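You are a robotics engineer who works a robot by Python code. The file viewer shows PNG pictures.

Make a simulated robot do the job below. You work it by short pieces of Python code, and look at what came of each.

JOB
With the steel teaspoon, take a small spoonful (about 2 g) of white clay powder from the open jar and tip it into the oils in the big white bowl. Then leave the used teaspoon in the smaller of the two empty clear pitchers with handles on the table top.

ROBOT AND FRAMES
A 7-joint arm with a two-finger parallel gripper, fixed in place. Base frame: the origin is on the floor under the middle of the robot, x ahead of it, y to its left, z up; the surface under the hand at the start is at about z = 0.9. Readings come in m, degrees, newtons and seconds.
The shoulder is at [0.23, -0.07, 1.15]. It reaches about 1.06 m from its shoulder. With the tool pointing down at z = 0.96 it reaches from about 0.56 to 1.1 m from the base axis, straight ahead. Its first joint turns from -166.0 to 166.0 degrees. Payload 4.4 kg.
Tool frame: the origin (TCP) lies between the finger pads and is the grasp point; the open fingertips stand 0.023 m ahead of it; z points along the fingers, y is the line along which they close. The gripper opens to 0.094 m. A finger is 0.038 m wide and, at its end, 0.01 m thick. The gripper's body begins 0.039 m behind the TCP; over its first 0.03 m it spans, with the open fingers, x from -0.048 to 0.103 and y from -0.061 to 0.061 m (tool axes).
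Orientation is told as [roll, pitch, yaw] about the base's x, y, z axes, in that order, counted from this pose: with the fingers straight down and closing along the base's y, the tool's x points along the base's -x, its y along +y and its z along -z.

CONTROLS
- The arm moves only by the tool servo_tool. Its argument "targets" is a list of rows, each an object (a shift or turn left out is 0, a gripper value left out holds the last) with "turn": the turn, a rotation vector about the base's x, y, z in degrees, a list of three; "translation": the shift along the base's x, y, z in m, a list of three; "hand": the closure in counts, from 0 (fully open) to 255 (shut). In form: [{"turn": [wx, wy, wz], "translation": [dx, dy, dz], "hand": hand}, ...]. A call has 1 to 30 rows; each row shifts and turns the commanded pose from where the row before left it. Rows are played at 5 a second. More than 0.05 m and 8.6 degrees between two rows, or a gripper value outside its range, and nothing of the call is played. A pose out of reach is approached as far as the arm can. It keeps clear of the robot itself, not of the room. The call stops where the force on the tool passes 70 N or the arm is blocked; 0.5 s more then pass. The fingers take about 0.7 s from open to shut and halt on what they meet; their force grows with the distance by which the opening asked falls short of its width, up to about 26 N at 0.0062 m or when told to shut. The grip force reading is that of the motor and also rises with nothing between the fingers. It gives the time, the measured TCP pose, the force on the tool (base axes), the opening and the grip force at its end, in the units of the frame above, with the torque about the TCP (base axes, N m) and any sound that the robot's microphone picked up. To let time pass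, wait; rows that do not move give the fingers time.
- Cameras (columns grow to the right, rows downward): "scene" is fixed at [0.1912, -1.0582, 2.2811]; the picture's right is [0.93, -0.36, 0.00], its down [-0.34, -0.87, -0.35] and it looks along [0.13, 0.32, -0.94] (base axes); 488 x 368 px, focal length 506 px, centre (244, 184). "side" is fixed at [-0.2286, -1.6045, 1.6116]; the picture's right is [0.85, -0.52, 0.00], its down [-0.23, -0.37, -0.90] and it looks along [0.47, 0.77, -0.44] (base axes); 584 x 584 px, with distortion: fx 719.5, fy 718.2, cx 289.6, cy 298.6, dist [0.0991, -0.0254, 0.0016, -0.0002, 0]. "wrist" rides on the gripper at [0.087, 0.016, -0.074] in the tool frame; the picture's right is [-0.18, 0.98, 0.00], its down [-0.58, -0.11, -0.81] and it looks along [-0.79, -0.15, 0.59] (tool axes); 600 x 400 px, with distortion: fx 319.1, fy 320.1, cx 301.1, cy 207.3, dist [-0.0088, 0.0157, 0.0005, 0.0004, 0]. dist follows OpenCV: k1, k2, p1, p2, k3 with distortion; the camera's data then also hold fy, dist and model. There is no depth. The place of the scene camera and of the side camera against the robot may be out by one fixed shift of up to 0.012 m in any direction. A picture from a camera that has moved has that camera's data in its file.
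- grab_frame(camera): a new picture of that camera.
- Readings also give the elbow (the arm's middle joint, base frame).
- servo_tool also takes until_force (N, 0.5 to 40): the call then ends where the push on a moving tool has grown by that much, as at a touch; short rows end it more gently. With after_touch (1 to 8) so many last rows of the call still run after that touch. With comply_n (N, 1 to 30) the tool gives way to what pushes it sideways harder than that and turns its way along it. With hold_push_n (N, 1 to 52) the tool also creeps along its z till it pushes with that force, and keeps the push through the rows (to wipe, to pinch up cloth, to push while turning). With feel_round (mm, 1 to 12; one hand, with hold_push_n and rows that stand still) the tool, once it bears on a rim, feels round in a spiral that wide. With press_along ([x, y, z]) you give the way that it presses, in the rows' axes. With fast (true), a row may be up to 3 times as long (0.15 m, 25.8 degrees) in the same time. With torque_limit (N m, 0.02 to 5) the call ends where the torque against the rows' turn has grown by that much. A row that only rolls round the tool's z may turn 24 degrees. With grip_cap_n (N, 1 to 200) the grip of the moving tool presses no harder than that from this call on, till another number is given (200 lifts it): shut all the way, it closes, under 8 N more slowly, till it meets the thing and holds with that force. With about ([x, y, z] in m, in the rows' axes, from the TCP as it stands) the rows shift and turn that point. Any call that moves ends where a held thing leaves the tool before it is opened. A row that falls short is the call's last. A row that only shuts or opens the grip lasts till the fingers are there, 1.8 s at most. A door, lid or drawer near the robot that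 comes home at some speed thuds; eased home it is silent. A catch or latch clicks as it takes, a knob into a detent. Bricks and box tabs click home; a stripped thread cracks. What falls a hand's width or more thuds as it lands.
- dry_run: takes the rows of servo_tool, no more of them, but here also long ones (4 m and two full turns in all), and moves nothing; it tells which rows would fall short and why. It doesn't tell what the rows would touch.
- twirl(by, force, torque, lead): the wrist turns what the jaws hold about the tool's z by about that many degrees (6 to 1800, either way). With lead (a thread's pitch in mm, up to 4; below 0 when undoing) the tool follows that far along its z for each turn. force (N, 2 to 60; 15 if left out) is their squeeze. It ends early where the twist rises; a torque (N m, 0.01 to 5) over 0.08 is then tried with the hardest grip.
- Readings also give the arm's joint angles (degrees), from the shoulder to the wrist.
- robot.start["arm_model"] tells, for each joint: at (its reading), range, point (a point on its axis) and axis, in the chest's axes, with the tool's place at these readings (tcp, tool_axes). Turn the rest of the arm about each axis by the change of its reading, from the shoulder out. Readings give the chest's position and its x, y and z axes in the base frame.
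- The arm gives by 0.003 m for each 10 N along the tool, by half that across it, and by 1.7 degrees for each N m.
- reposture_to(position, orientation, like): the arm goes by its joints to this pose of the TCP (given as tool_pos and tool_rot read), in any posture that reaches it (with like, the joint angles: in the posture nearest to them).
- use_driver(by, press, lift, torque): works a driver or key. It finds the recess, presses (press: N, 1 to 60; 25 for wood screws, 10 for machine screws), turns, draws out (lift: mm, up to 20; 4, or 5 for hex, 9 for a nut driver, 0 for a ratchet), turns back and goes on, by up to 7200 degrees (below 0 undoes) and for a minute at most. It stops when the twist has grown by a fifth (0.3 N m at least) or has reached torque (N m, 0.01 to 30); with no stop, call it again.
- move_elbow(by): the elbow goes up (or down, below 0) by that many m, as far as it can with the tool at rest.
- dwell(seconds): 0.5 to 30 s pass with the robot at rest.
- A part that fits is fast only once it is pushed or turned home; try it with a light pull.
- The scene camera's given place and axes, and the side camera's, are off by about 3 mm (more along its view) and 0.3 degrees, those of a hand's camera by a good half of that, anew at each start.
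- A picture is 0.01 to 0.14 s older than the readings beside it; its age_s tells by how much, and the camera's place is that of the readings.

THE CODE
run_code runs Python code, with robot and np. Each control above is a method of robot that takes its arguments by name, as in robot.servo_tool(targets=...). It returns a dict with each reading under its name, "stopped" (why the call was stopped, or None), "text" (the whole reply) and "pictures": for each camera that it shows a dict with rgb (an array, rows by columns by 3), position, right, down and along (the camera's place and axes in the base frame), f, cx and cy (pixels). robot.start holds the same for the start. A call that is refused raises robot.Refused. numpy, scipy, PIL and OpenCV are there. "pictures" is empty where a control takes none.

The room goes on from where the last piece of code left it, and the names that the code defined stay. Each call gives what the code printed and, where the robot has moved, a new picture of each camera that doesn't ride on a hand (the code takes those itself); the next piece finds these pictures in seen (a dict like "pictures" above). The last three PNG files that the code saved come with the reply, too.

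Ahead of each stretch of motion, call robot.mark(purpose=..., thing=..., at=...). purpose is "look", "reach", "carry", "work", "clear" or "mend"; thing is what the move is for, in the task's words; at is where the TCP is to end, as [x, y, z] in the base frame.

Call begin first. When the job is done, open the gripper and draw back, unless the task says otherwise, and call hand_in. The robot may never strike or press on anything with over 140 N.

Request:
begin()

```text
The code runs in /workdir/runs/start0.
clock: 0.0
tool_pos: [0.4121, -0.4715, 1.2651]
tool_rot: [0.0, 0.0, 0.0]
wrist_force: [0.5, 0.7, 1.1]
moment: [0.03, 0.01, -0.01]
width: 0.0943
grip_force: 0.0
joint angles: [64.3, 2.4, -1.4, 117.6, 0.1, 60.0, -65.8]
elbow: [0.2567, -0.1258, 1.6127]
chest position: [0.2312, -0.0009, 1.1487]
chest axes: [[1.0, 0.0002, -0.0009], [-0.0002, 1.0, 0.0007], [0.0009, -0.0007, 1.0]]
at 0 s; pictures: scene, side
```

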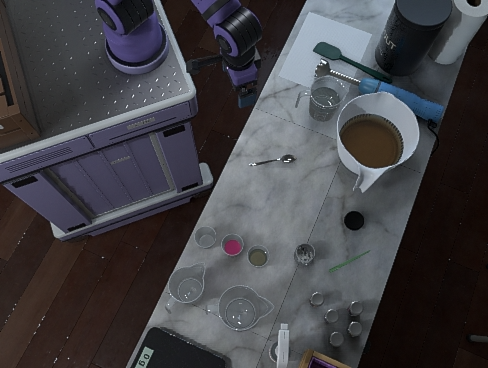

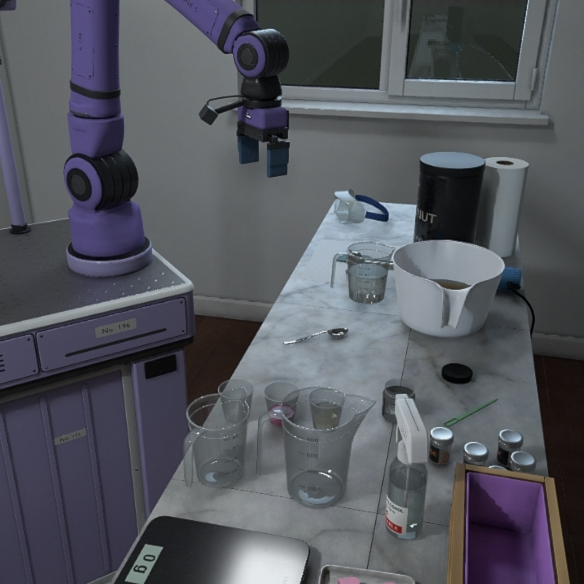

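```python
import cv2, json
from PIL import Image
print(robot.start.keys())
for k,v in robot.start.items():
    if k!='pictures': print(k, v)
P=robot.start['pictures']
for k,v in P.items():
    print(k,{a:b for a,b in v.items() if a!='rgb'})
def up(img,box,s,name):
    x0,y0,x1,y1=box
    im=Image.fromarray(np.asarray(img).astype(np.uint8)).crop(box).resize(((x1-x0)*s,(y1-y0)*s),Image.BICUBIC)
    im.save(name)
up(P['scene']['rgb'],(150,60,450,368),4,'a.png')
up(P['side']['rgb'],(160,220,560,584),3,'b.png')
w=robot.grab_frame(camera='wrist')
print(w.keys())
print({a:b for a,b in w['pictures']['wrist'].items() if a!='rgb'})
Image.fromarray(w['pictures']['wrist']['rgb']).save('c.png')
```

```text
dict_keys(['stopped', 'text', 'clock', 'tool_pos', 'tool_rot', 'wrist_force', 'moment', 'width', 'grip_force', 'joint angles', 'elbow', 'chest position', 'chest axes', 'pictures', 'arm_model'])
stopped None
text clock: 0.0
tool_pos: [0.4121, -0.4715, 1.2651]
tool_rot: [0.0, 0.0, 0.0]
wrist_force: [0.5, 0.7, 1.1]
moment: [0.03, 0.01, -0.01]
width: 0.0943
grip_force: 0.0
joint angles: [64.3, 2.4, -1.4, 117.6, 0.1, 60.0, -65.8]
elbow: [0.2567, -0.1258, 1.6127]
chest position: [0.2312, -0.0009, 1.1487]
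chest axes: [[1.0, 0.0002, -0.0009], [-0.0002, 1.0, 0.0007], [0.0009, -0.0007, 1.0]]
clock 0.0
tool_pos [0.4121, -0.4715, 1.2651]
tool_rot [0.0, 0.0, 0.0]
wrist_force [0.5, 0.7, 1.1]
moment [0.03, 0.01, -0.01]
width 0.0943
grip_force 0.0
joint angles [64.3, 2.4, -1.4, 117.6, 0.1, 60.0, -65.8]
elbow [0.2567, -0.1258, 1.6127]
chest position [0.2312, -0.0009, 1.1487]
chest axes [[1.0, 0.0002, -0.0009], [-0.0002, 1.0, 0.0007], [0.0009, -0.0007, 1.0]]
arm_model {'at': [64.33, 2.44, -1.45, 117.61, 0.07, 59.96, -65.82], 'range': [[-164.0, 164.0], [-84.0, 118.0], [-147.0, 147.0], [2.0, 147.0], [-164.0, 164.0], [-115.0, 115.0], [-172.0, 172.0]], 'point': [[-0.0009, -0.0693, -0.1594], [-0.0011, -0.0692, 0.0006], [0.0014, -0.0744, 0.1404], [0.0242, -0.1248, 0.4648], [0.0799, -0.2485, 0.4349], [0.1797, -0.4707, 0.2944], [0.1798, -0.4707, 0.2244]], 'axis': [[0.0009, -0.0007, -1.0], [0.9013, 0.4332, 0.0005], [0.0175, -0.0376, 0.9991], [0.9119, 0.4103, -0.0005], [0.3551, -0.79, -0.4998], [0.9122, 0.4098, 0.0005], [0.0008, -0.0007, -1.0]], 'slides': [False, False, False, False, False, False, False], 'tcp': [0.1799, -0.4708, 0.1174], 'tool_axes': [[-1.0, -0.0002, -0.0008], [-0.0002, 1.0, -0.0007], [0.0008, -0.0007, -1.0]]}
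scene {'position': array([ 0.1912, -1.0582,  2.2811]), 'right': array([ 0.932 , -0.3625,  0.    ]), 'down': array([-0.3402, -0.8747, -0.3451]), 'along': array([ 0.1251,  0.3216, -0.9386]), 'f': 505.5, 'cx': 244.0, 'cy': 184.0, 'age_s': 0.033}
wrist {'position': array([ 0.3245, -0.4556,  1.3414]), 'right': array([ 1.823e-01,  9.833e-01, -4.000e-04]), 'down': array([ 0.5818, -0.1075,  0.8062]), 'along': array([ 0.7927, -0.1472, -0.5916]), 'f': 319.1, 'cx': 301.1, 'cy': 207.3, 'fy': 320.1, 'dist': array([-0.0088,  0.0157,  0.0005,  0.0004,  0.    ]), 'model': 'radial', 'age_s': 0.033}
side {'position': array([-0.2286, -1.6045,  1.6116]), 'right': array([ 0.8528, -0.5222,  0.    ]), 'down': array([-0.2286, -0.3733, -0.8991]), 'along': array([ 0.4695,  0.7668, -0.4377]), 'f': 719.5, 'cx': 289.6, 'cy': 298.6, 'fy': 718.2, 'dist': array([ 0.0991, -0.0254,  0.0016, -0.0002,  0.    ]), 'model': 'radial', 'age_s': 0.042}
dict_keys(['stopped', 'text', 'taken', 'pictures'])
{'position': array([ 0.3245, -0.4556,  1.3414]), 'right': array([ 1.823e-01,  9.833e-01, -4.000e-04]), 'down': array([ 0.5818, -0.1075,  0.8062]), 'along': array([ 0.7927, -0.1472, -0.5916]), 'f': 319.1, 'cx': 301.1, 'cy': 207.3, 'fy': 320.1, 'dist': array([-0.0088,  0.0157,  0.0005,  0.0004,  0.    ]), 'model': 'radial', 'age_s': 0.033}
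at 0 s; pictures: a.png, b.png, c.png
```

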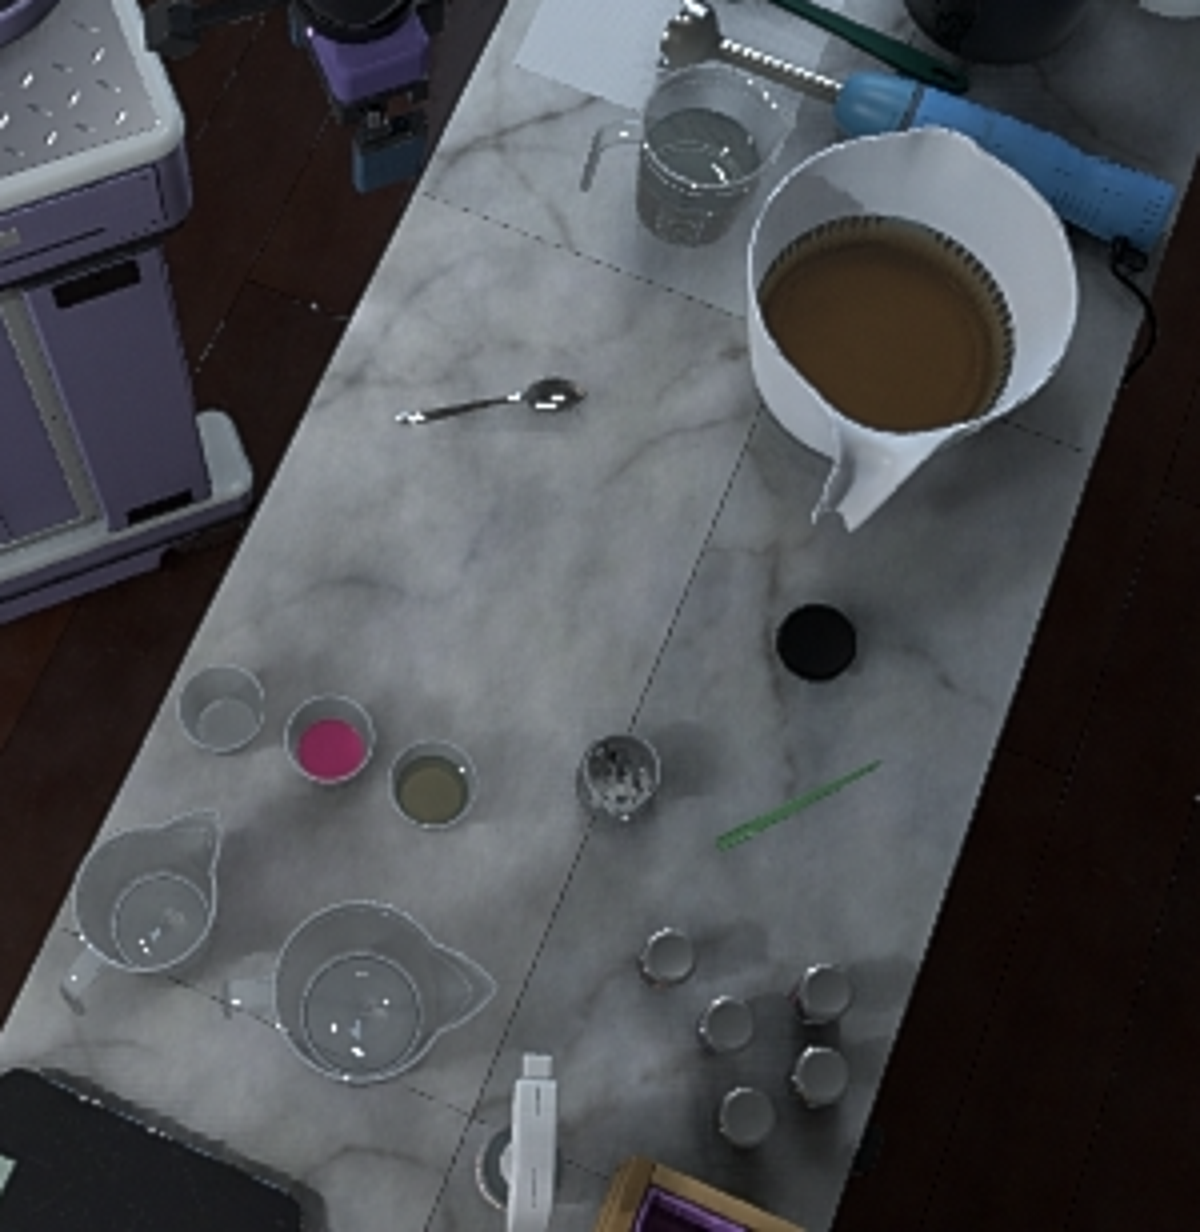

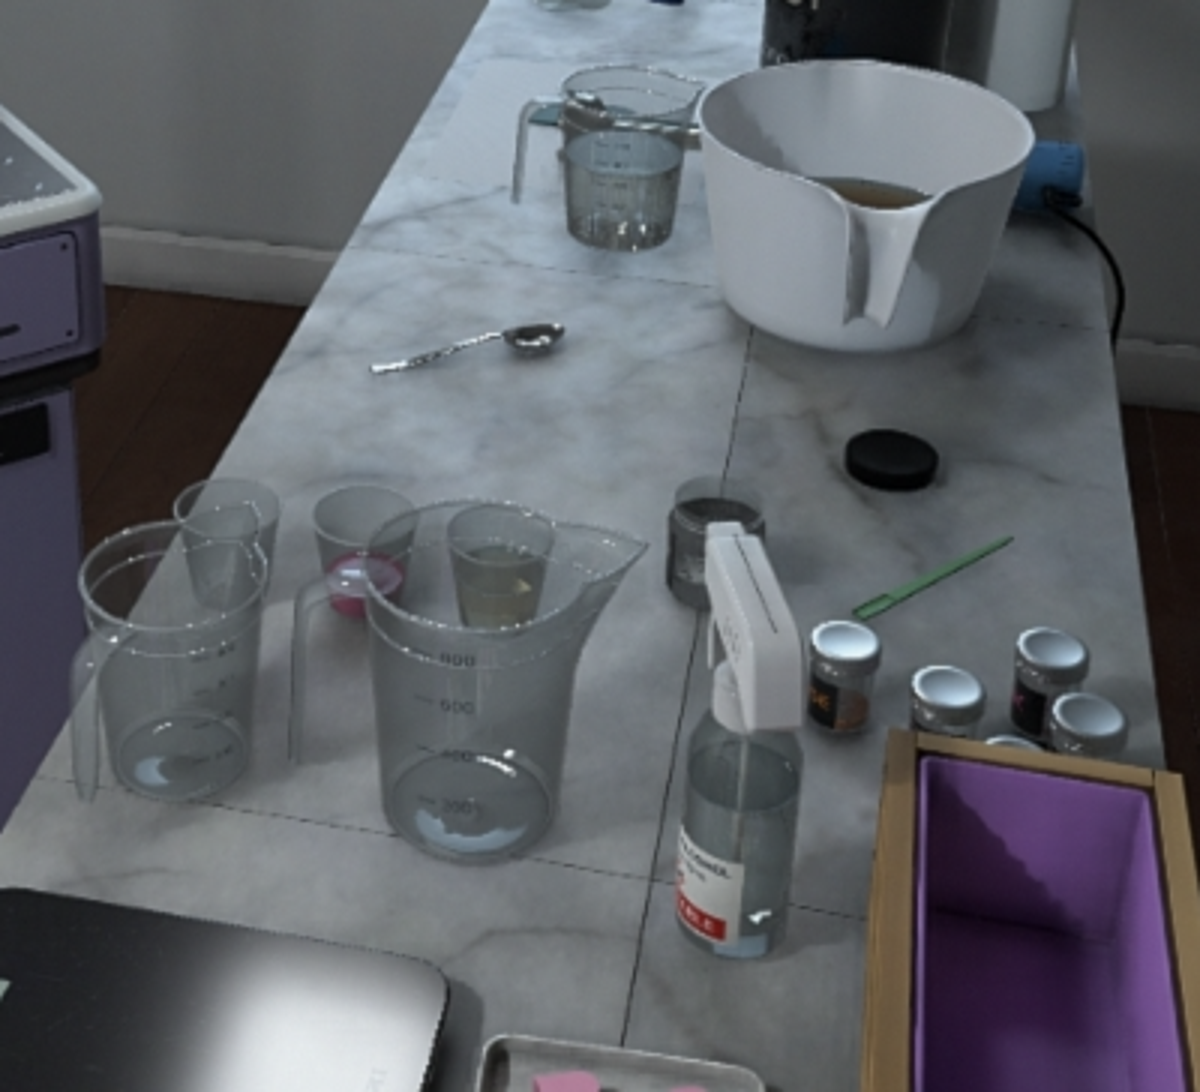

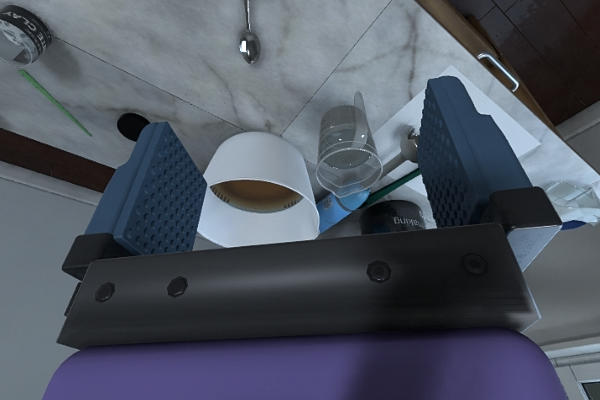

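```python
from scipy.spatial.transform import Rotation as Rot
from scipy.optimize import least_squares
np.set_printoptions(precision=4,suppress=True)
def grab(cam,n=6):
    ims=[]
    for i in range(n):
        p=robot.grab_frame(camera=cam)['pictures'][cam]
        ims.append(p['rgb'].astype(float))
    p=dict(p); p['rgb']=np.clip(np.mean(ims,0)+.5,0,255).astype(np.uint8)
    return p
def K(c): return np.array([[c['f'],0,c['cx']],[0,c.get('fy',c['f']),c['cy']],[0,0,1.]])
def Rc(c):
    M=np.array([c['right'],c['down'],c['along']]); u,s,vt=np.linalg.svd(M); return u@vt
def D(c): return np.array(c.get('dist',np.zeros(5)),float)
def ray(c,uv):
    n=cv2.undistortPoints(np.array([[uv]],float),K(c),D(c))[0,0]
    d=Rc(c).T@np.array([n[0],n[1],1]); return np.array(c['position']),d/np.linalg.norm(d)
def proj(c,X):
    X=np.atleast_2d(np.array(X,float)); Y=(X-c['position'])@Rc(c).T
    return cv2.projectPoints(Y,np.zeros(3),np.zeros(3),K(c),D(c))[0][:,0,:]
def onz(c,uv,z):
    o,d=ray(c,uv); return o+d*(z-o[2])/d[2]
def tri(*obs):
    A=np.zeros((3,3));b=np.zeros(3);R=[]
    for c,uv in obs:
        o,d=ray(c,uv);M=np.eye(3)-np.outer(d,d);A+=M;b+=M@o;R.append((o,M))
    X=np.linalg.solve(A,b); return X,[round(float(np.linalg.norm(M@(X-o))),4) for o,M in R]
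from PIL import ImageDraw
def crop(c,box,s,name=None,pts=None,gam=1.0,grid=10,lines=None):
    x0,y0,x1,y1=box
    a=(255*(c['rgb']/255.)**gam).astype(np.uint8)
    im=Image.fromarray(a).crop(box).resize(((x1-x0)*s,(y1-y0)*s),Image.BICUBIC)
    d=ImageDraw.Draw(im)
    f=lambda u,v:((u-x0+.5)*s,(v-y0+.5)*s)
    if grid:
        for u in range((x0//grid+1)*grid,x1,grid):
            X,_=f(u,y0); d.line([(X,0),(X,8)],fill=(255,255,0)); d.text((X+2,8),str(u),fill=(255,255,0))
        for v in range((y0//grid+1)*grid,y1,grid):
            _,Y=f(x0,v); d.line([(0,Y),(8,Y)],fill=(255,255,0)); d.text((10,Y-5),str(v),fill=(255,255,0))
    if pts is not None:
        for u,v in pts:
            X,Y=f(u,v); d.ellipse([X-1.5,Y-1.5,X+1.5,Y+1.5],fill=(255,0,0))
    if lines is not None:
        for L in lines:
            d.line([f(u,v) for u,v in L],fill=(0,255,0))
    if name: im.save(name)
    return im
def hcat(ims,name):
    W=sum(i.width for i in ims);H=max(i.height for i in ims);o=Image.new('RGB',(W,H));x=0
    for i in ims:o.paste(i,(x,0));x+=i.width
    o.save(name)
def vcat(ims,name):
    W=max(i.width for i in ims);H=sum(i.height for i in ims);o=Image.new('RGB',(W,H));y=0
    for i in ims:o.paste(i,(0,y));y+=i.height
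    o.save(name)
S0=grab('scene');D0=grab('side');W0=grab('wrist')
vcat([crop(S0,(240,145,310,175),14,gam=.8),crop(D0,(275,318,360,352),12,gam=.8),crop(W0,(210,0,290,75),7,gam=.8)],'a.png')
hcat([crop(S0,(285,235,325,275),12,gam=.7),crop(D0,(372,370,428,430),9,gam=.7),crop(W0,(0,0,70,80),7,gam=.7)],'b.png')
```

```text
at 0 s; pictures: a.png, b.png
```

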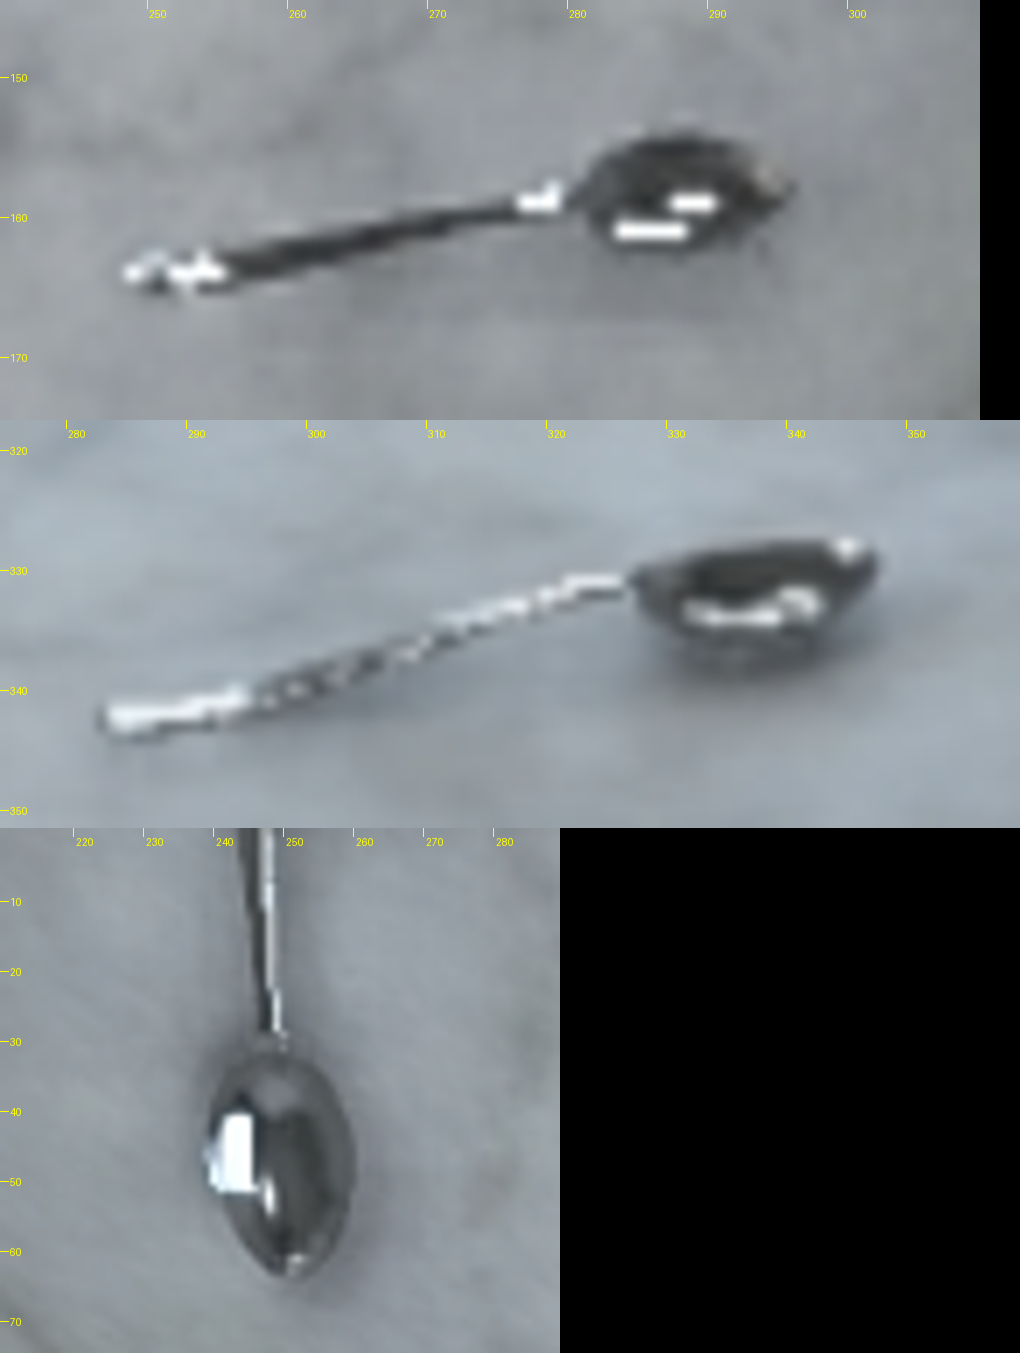

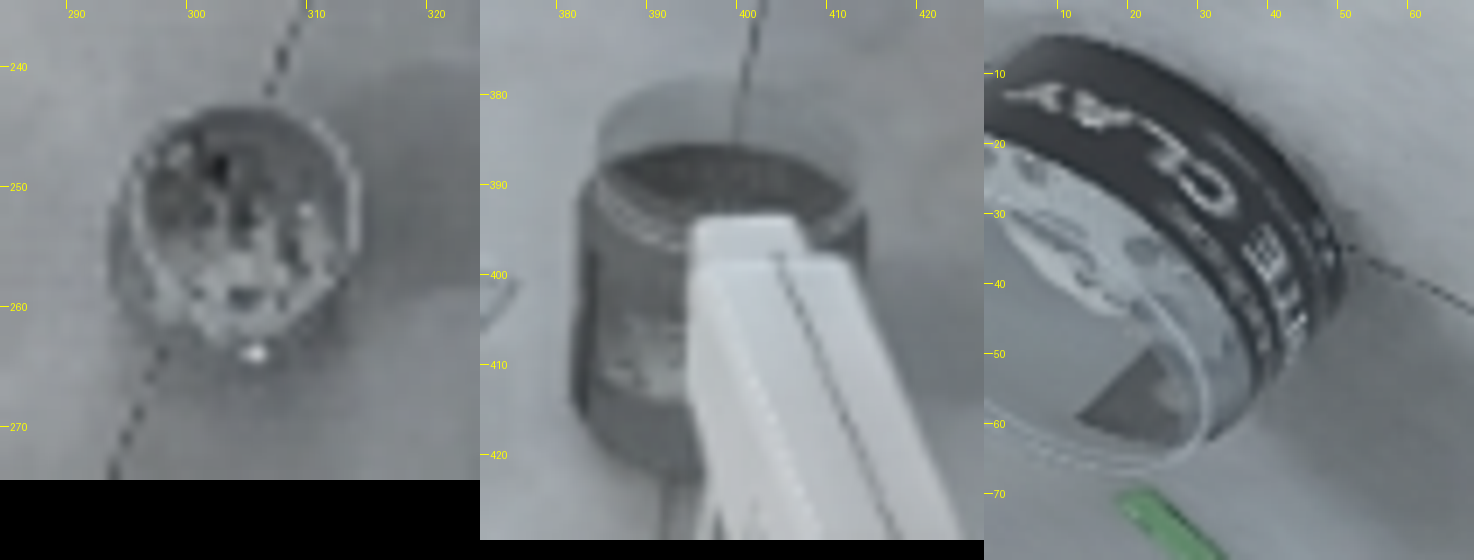

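```python
print('tip',tri((S0,(296,157.8)),(D0,(347.6,329.2)),(W0,(251,63.5))))
print('tip sd',tri((S0,(296,157.8)),(D0,(347.6,329.2))))
print('neck',tri((S0,(280.7,158.6)),(D0,(327,330.8)),(W0,(248.7,31))))
print('end',tri((S0,(248,164.2)),(D0,(282.7,342.4))))
crop(S0,(150,200,300,345),8,'a.png',gam=.8)
crop(D0,(175,370,390,520),6,'b.png',gam=.8)
crop(W0,(0,0,600,260),2,'c.png',gam=.8,grid=50)
```

```text
tip (array([ 0.5457, -0.5685,  0.916 ]), [0.0011, 0.0017, 0.0023])
tip sd (array([ 0.5444, -0.5689,  0.9159]), [0.0008, 0.0008])
neck (array([ 0.5022, -0.5568,  0.9194]), [0.0008, 0.0011, 0.0019])
end (array([ 0.4085, -0.5354,  0.9092]), [0.0013, 0.0013])
at 0 s; pictures: a.png, b.png, c.png
```

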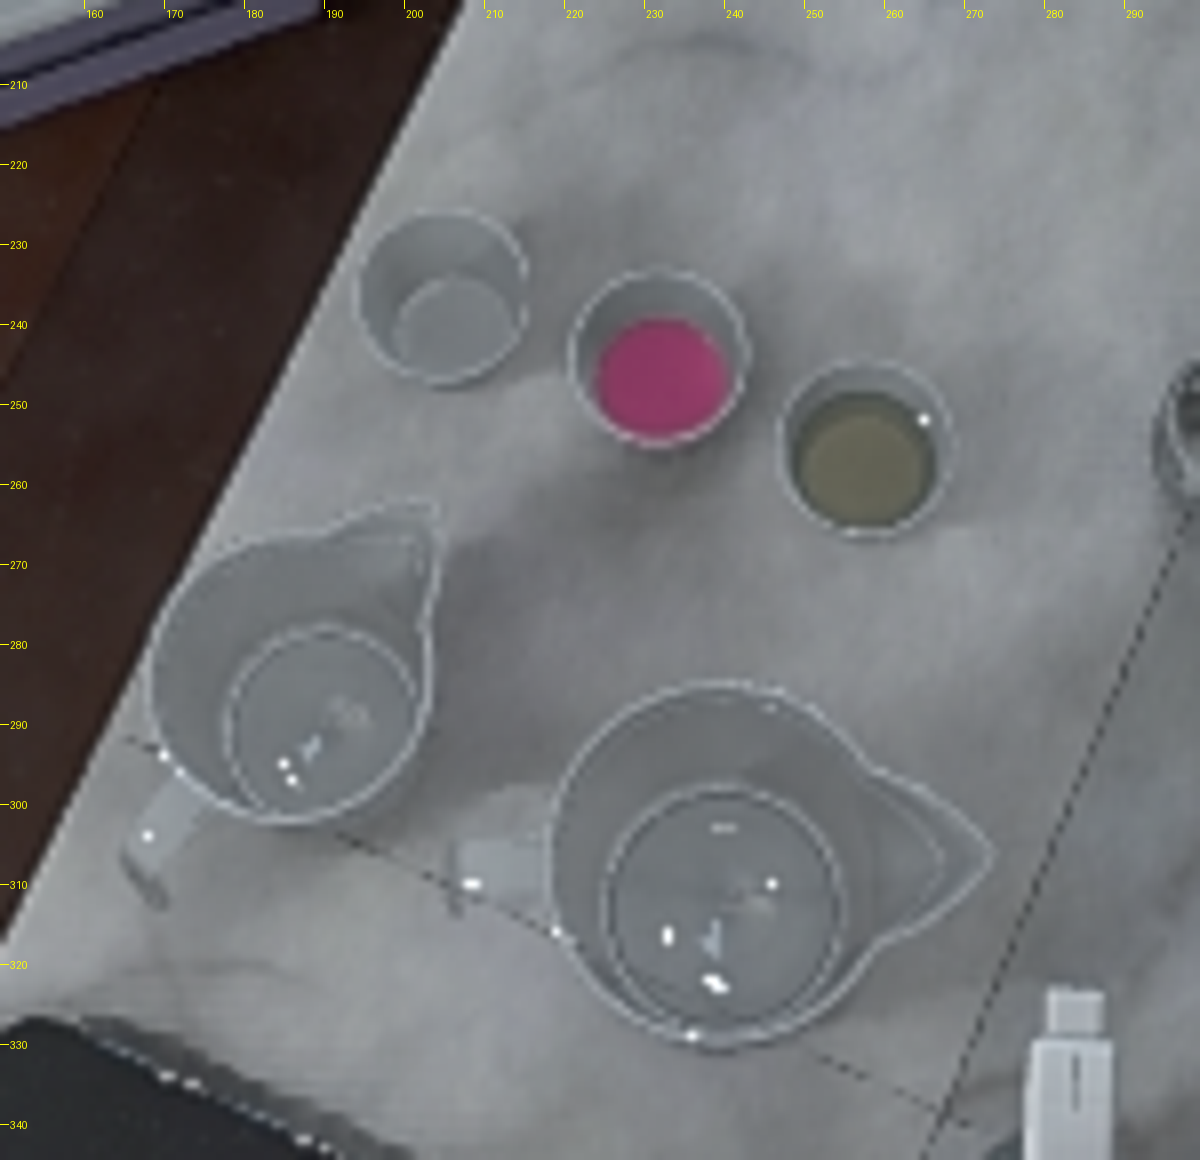

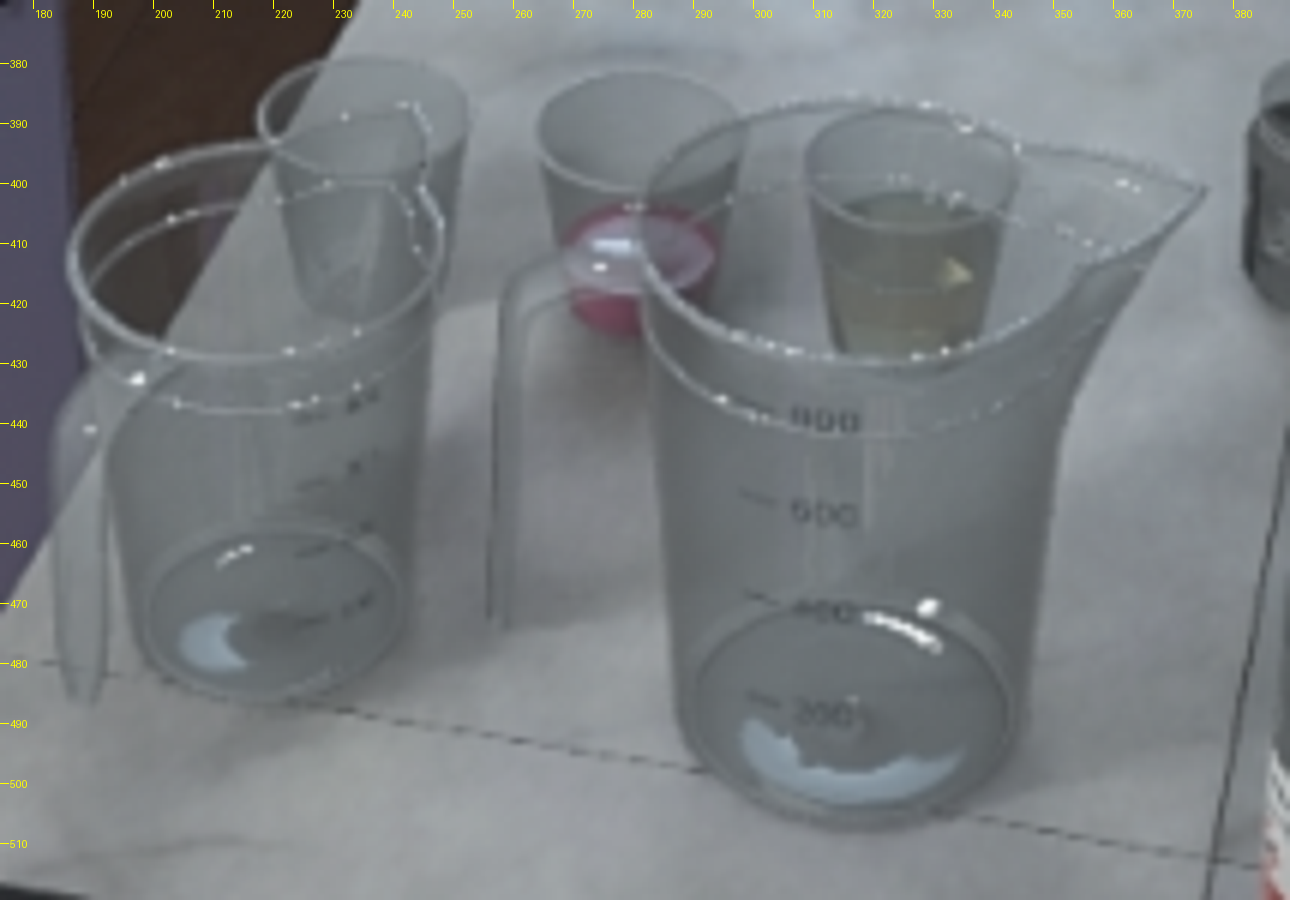

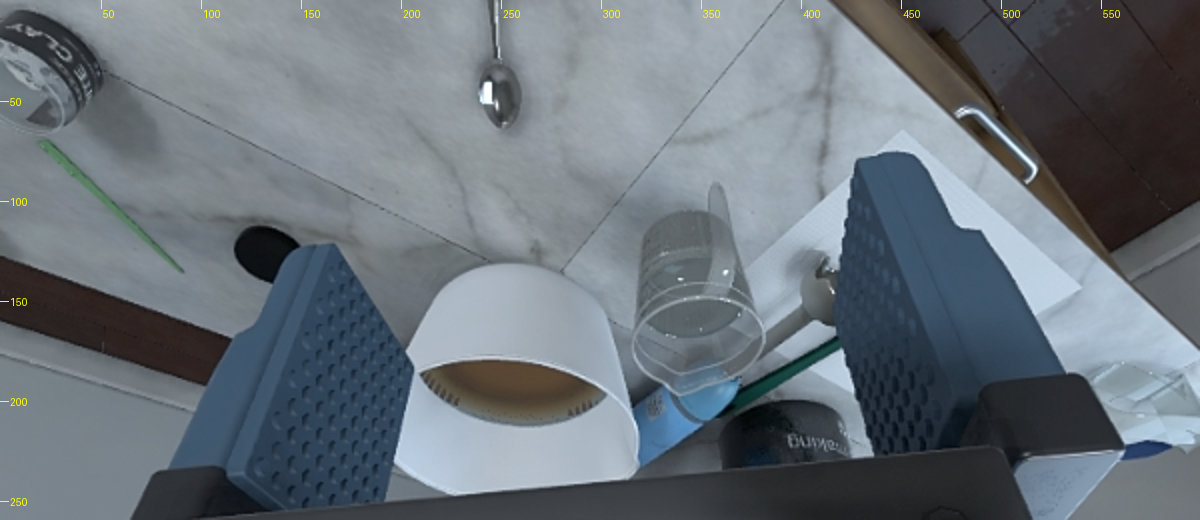

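```python
def circ(cx,cy,z,r,n=90):
    t=np.linspace(0,2*np.pi,n); return np.c_[cx+r*np.cos(t),cy+r*np.sin(t),np.full(n,z)]
def fitc(obs,x0,fixz=None):
    def res(p):
        q=list(p); 
        if fixz is not None: q[2]=fixz
        C=circ(*q,n=1500); out=[]
        for c,pts in obs:
            U=proj(c,C)
            for uv in pts: out.append(np.min(np.linalg.norm(U-uv,axis=1)))
        return np.array(out)
    r=least_squares(res,x0,diff_step=1e-3,x_scale=0.01)
    return r.x,np.round(np.sqrt(np.mean(r.fun**2)),2)
def fitc(obs,x0,fixz=None):
    def res(p):
        z=p[2] if fixz is None else fixz; out=[]
        for c,pts in obs:
            for uv in pts:
                X=onz(c,uv,z); out.append(np.hypot(X[0]-p[0],X[1]-p[1])-p[3])
        return np.array(out)
    r=least_squares(res,x0,x_scale=0.01)
    x=r.x.copy()
    if fixz is not None:x[2]=fixz
    return x,np.round(np.sqrt(np.mean(r.fun**2)),4)
jar=fitc([(S0,[(304.8,243.3),(314,252),(295.6,252),(311.5,246),(298,246),(298,259),(311.5,258.5)]),(D0,[(398.5,378),(384.7,387),(414.3,387.5),(390,395),(389,380.5),(410,381)]),(W0,[(31.7,57),(20,66.3),(10,65),(0,60),(28,47),(22,39),(28,64.5)])],[0.5,-0.82,0.96,0.025])
print('jar rim',jar)
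print('jar base',fitc([(D0,[(382,414),(386,420),(393,423)]),(W0,[(10,4.5),(20,7),(30,12),(40,20),(48,30),(51,38)])],[0.5,-0.82,0.905,0.028],fixz=0.906))
sp=fitc([(S0,[(168,284),(170,276),(178,268),(186,266.5),(203,285),(200,295),(185,302),(175,299)]),(D0,[(186.5,412),(190,403),(201,396.5),(215,393.5),(203,428),(223,428),(238,422),(247.5,410),(191,421)])],[0.15,-0.8,1.02,0.045])
print('small pitcher rim',sp)
spb=fitc([(S0,[(177.8,290),(190,277.8),(181,281),(199,282),(201.5,288),(181,299)]),(D0,[(199,472),(220,458),(240,470),(218,484.5),(205,462),(233,481)])],[0.15,-0.8,0.91,0.035])
print('small pitcher base',spb)
bp=fitc([(S0,[(218.3,307),(239,285),(225,291),(250,288),(239,330),(225,324),(252,325)]),(D0,[(282,409),(288,396),(315,386.5),(335,390.5),(297,425.5),(315,429.5),(332,428),(345,423)])],[0.25,-0.9,1.05,0.055])
print('big pitcher rim',bp)
print('big base',fitc([(S0,[(225,313),(239,298),(254.5,313),(240,327.5)]),(D0,[(290,488),(342.5,488),(316,505.5),(316,469.5)])],[0.25,-0.9,0.91,0.04]))
for nm,a,b in [('cup1',[(194,236),(215.4,236),(205,226),(205,247)],[(217.5,389),(252.5,389),(235,379),(235,399.5)]),('cup2',[(221,244),(242.8,244),(231.8,233.3),(231.8,255)],[(264,391),(299,391),(281,381.5),(281,401.5)]),('cup3',[(247,255.5),(268.6,255.5),(257.8,245),(257.8,266.5)],[(309,397),(344,397),(326,387),(326,408)])]:
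    print(nm,fitc([(S0,a),(D0,b)],[0.3,-0.75,0.97,0.028]))
print('spray',tri((S0,(284,323)),(D0,(401,393.5))))
crop(S0,(325,80,435,205),8,'a.png',gam=1)
crop(D0,(380,225,520,345),7,'b.png',gam=1)
```

```text
jar rim (array([ 0.4503, -0.8414,  0.9588,  0.0263]), np.float64(0.0024))
jar base (array([ 0.4545, -0.8464,  0.906 ,  0.0284]), np.float64(0.0016))
small pitcher rim (array([ 0.1295, -0.8194,  1.0172,  0.0438]), np.float64(0.001))
small pitcher base (array([ 0.129 , -0.817 ,  0.9074,  0.0316]), np.float64(0.0015))
big pitcher rim (array([ 0.233 , -0.9234,  1.046 ,  0.0509]), np.float64(0.0013))
big base (array([ 0.2331, -0.9221,  0.9078,  0.0383]), np.float64(0.0008))
cup1 (array([ 87.9382, -53.8395,   1.7436, 102.4637]), np.float64(0.0066))
cup2 (array([ 0.2758, -0.7539,  0.9622,  0.0291]), np.float64(0.0007))
cup3 (array([ 0.328 , -0.808 ,  0.9633,  0.0288]), np.float64(0.0007))
spray (array([ 0.3139, -0.9979,  1.0828]), [0.0008, 0.0008])
at 0 s; pictures: a.png, b.png
```

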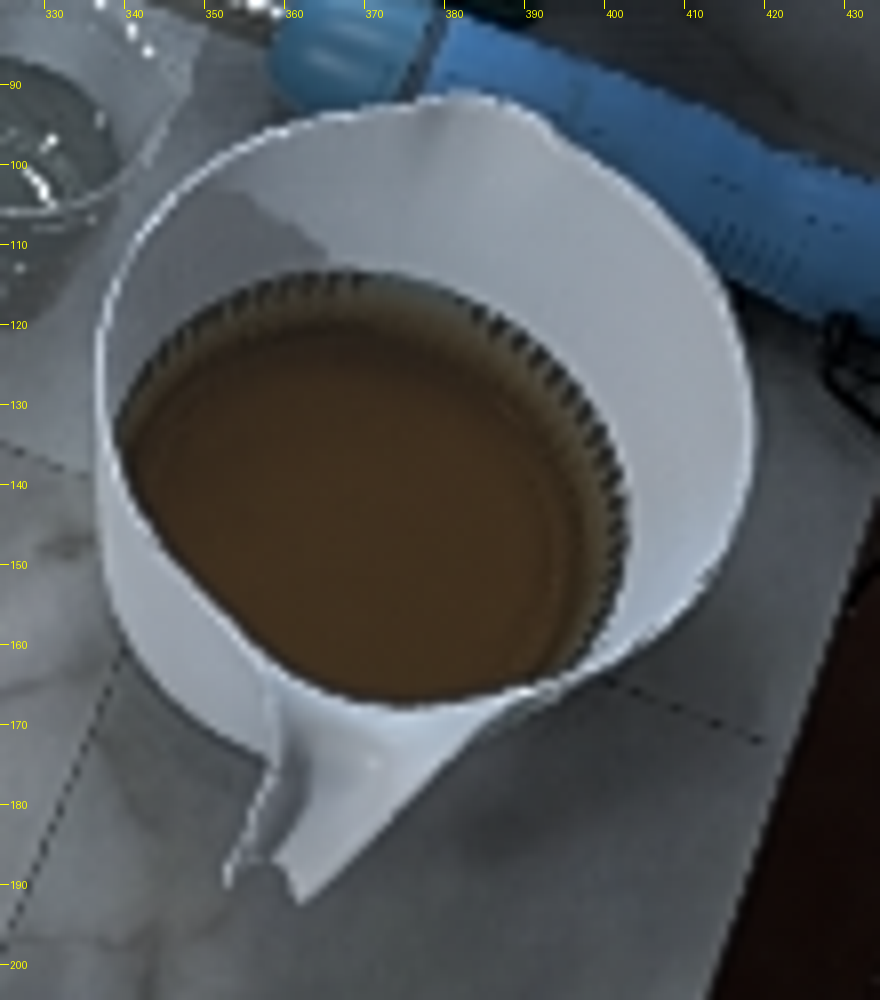

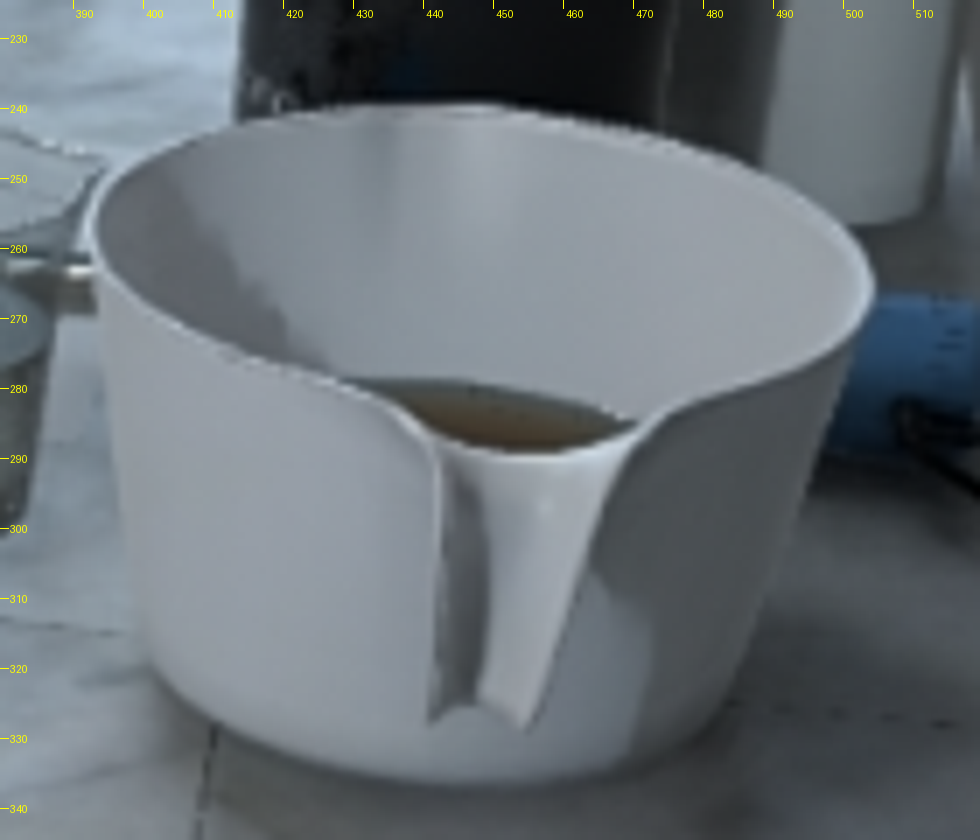

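```python
bw=fitc([(S0,[(337,124),(340,111),(350,100),(365,94),(405,105),(415,118),(418.7,135),(414,150),(400,162),(342,143)]),(D0,[(392.5,257),(397,248),(415,241.5),(475,245),(495,253),(504,265),(498,274),(400,268),(412,275)]),(W0,[(250,177.5),(280,182),(305,195),(318,218),(205,186),(225,179)])],[0.78,-0.6,1.03,0.1])
print('bowl',bw)
print('oil',fitc([(S0,[(339,133),(345,122),(355,115),(367,113),(385,118),(398,130),(403,145),(399,159)]),(D0,[(430,278.6),(445,279),(468,284)]),(W0,[(215,197),(235,208),(260,212),(285,208),(301,199)])],[0.78,-0.6,0.96,0.09]))
print('handle tip',tri((S0,(362,192.5)),(D0,(455,329))), tri((S0,(353,190)),(D0,(441,328))))
print('green tip',tri((S0,(370,250.2)),(D0,(497.5,399.3)),(W0,(91.5,135.5))))
print('green end',tri((S0,(329.5,271)),(D0,(444.7,424.3)),(W0,(20,70.5))))
print('cup1',fitc([(S0,[(194,236),(215.4,236),(205,226),(205,247)]),(D0,[(217.5,389),(252.5,389),(235,379),(235,399.5)])],[0.22,-0.71,0.963,0.029]))
for p in [(155,368),(250,110),(305,0),(362,368),(470,15)]:
    print(onz(S0,p,0.905))
print(robot.dry_run(targets=[{"translation":[0.02,-0.07,-0.33],"turn":[0,0,-13]}])['text'])
```

```text
bowl (array([ 0.7533, -0.6151,  1.0397,  0.1109]), np.float64(0.0015))
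oil (array([ 0.751 , -0.6177,  0.9558,  0.0947]), np.float64(0.0014))
handle tip (array([ 0.6596, -0.7485,  0.9671]), [0.0005, 0.0005]) (array([ 0.6393, -0.733 ,  0.9677]), [0.0007, 0.0007])
green tip (array([ 0.6305, -0.893 ,  0.9031]), [0.0019, 0.001, 0.0016])
green end (array([ 0.501 , -0.9046,  0.906 ]), [0.0025, 0.0026, 0.0028])
cup1 (array([ 0.2151, -0.7077,  0.9616,  0.0292]), np.float64(0.0009))
[-0.0194 -0.9715  0.905 ]
[ 0.4794 -0.3681  0.905 ]
[ 0.803  -0.0489  0.905 ]
[ 0.4742 -1.1635  0.905 ]
[ 1.287  -0.3026  0.905 ]
every row is in reach
at 0 s; pictures: scene, side
```

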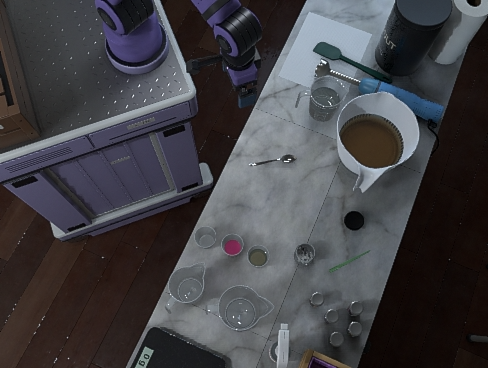

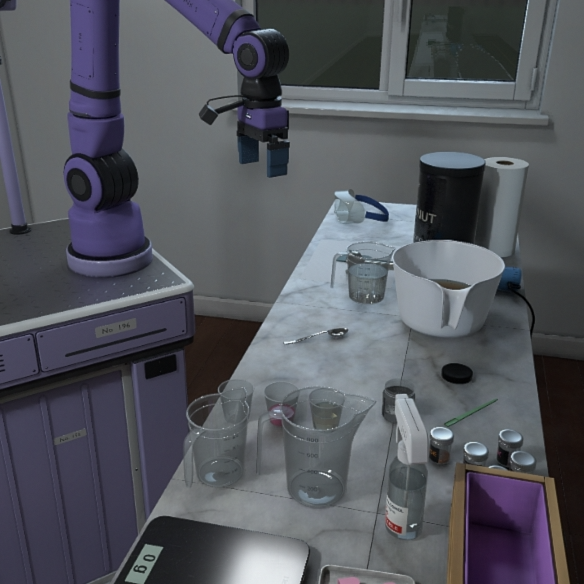

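```python
R0=np.diag([-1.,1,-1])
def Rrpy(r): return Rot.from_euler('xyz',r,degrees=True).as_matrix()@R0
def rpy(R): return Rot.from_matrix(R@R0.T).as_euler('xyz',degrees=True)
AM=robot.start['arm_model']; CH=np.array(robot.start['chest position']); CA=np.array(robot.start['chest axes']).T
def fk(q):
    T=np.eye(4);pts=[]
    for i in range(7):
        a=np.array(AM['axis'][i]);a/=np.linalg.norm(a);p=np.array(AM['point'][i])
        pts.append(CH+CA@(T[:3,:3]@p+T[:3,3]))
        R=Rot.from_rotvec(a*np.radians(q[i]-AM['at'][i])).as_matrix();M=np.eye(4);M[:3,:3]=R;M[:3,3]=p-R@p;T=T@M
    return CH+CA@(T[:3,:3]@np.array(AM['tcp'])+T[:3,3]),CA@T[:3,:3]@np.array(AM['tool_axes']).T,np.array(pts)
print(fk(AM['at']))
lo,hi=np.array(AM['range']).T
def ik(p,R,q0):
    q0=np.clip(np.array(q0,float),lo+1e-3,hi-1e-3)
    def f(q):
        a,b,_=fk(q); return np.r_[(a-p)*1000,Rot.from_matrix(b@R.T).as_rotvec()*300,(q-q0)*0.01]
    r=least_squares(f,q0,bounds=(lo,hi)); return r.x,np.linalg.norm(r.fun[:6])
# spoon profile from the side camera
A=np.array([0.4085,-0.5354,0]);B=np.array([0.5444,-0.5689,0]);ax=(B-A)/np.linalg.norm(B-A);nn=np.array([-ax[1],ax[0],0])
def onplane(c,uv):
    o,d=ray(c,uv);X=o+d*((A-o)@nn)/(d@nn);return round((X-A)@ax,4),round(X[2],4)
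for uv in [(283,342.3),(287,342.3),(291,341.7),(295,340.9),(299,340),(304,338.3),(309,336.7),(313,334.6),(317.5,333),(321,331.8),(324,331),(327,330.8),(331,331),(347.6,329.2),(337,338)]:
    print(uv,onplane(D0,uv))
print('cart corner',tri((S0,(193,96)),(D0,(190,289))))
print('canister top',tri((S0,(423,7)),(D0,(453,159))))
crop(W0,(60,60,560,300),3,'a.png',gam=.6,grid=50)
crop(D0,(190,60,310,190),8,'b.png',gam=.6)
```

```text
(array([ 0.4113, -0.4717,  1.2656]), array([[-1.    , -0.0004, -0.0001],
       [-0.0004,  1.    ,  0.    ],
       [ 0.0001,  0.    , -1.    ]]), array([[ 0.2302, -0.0701,  0.9893],
       [ 0.2301, -0.0701,  1.1493],
       [ 0.2327, -0.0754,  1.289 ],
       [ 0.2558, -0.126 ,  1.6134],
       [ 0.3115, -0.2497,  1.5834],
       [ 0.4113, -0.4718,  1.4426],
       [ 0.4113, -0.4717,  1.3726]]))
(283, 342.3) (np.float64(0.002), np.float64(0.909))
(287, 342.3) (np.float64(0.0103), np.float64(0.9075))
(291, 341.7) (np.float64(0.0186), np.float64(0.9075))
(295, 340.9) (np.float64(0.027), np.float64(0.9079))
(299, 340) (np.float64(0.0354), np.float64(0.9085))
(304, 338.3) (np.float64(0.0459), np.float64(0.9106))
(309, 336.7) (np.float64(0.0564), np.float64(0.9125))
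(313, 334.6) (np.float64(0.0648), np.float64(0.9159))
(317.5, 333) (np.float64(0.0744), np.float64(0.918))
(321, 331.8) (np.float64(0.0818), np.float64(0.9195))
(324, 331) (np.float64(0.0882), np.float64(0.9203))
(327, 330.8) (np.float64(0.0946), np.float64(0.9197))
(331, 331) (np.float64(0.1032), np.float64(0.9178))
(347.6, 329.2) (np.float64(0.1392), np.float64(0.9161))
(337, 338) (np.float64(0.1167), np.float64(0.8994))
cart corner (array([ 0.3283, -0.2808,  0.9437]), [0.0005, 0.0005])
canister top (array([ 0.9776, -0.3731,  1.1604]), [0.0007, 0.0007])
at 0 s; pictures: a.png, b.png
```

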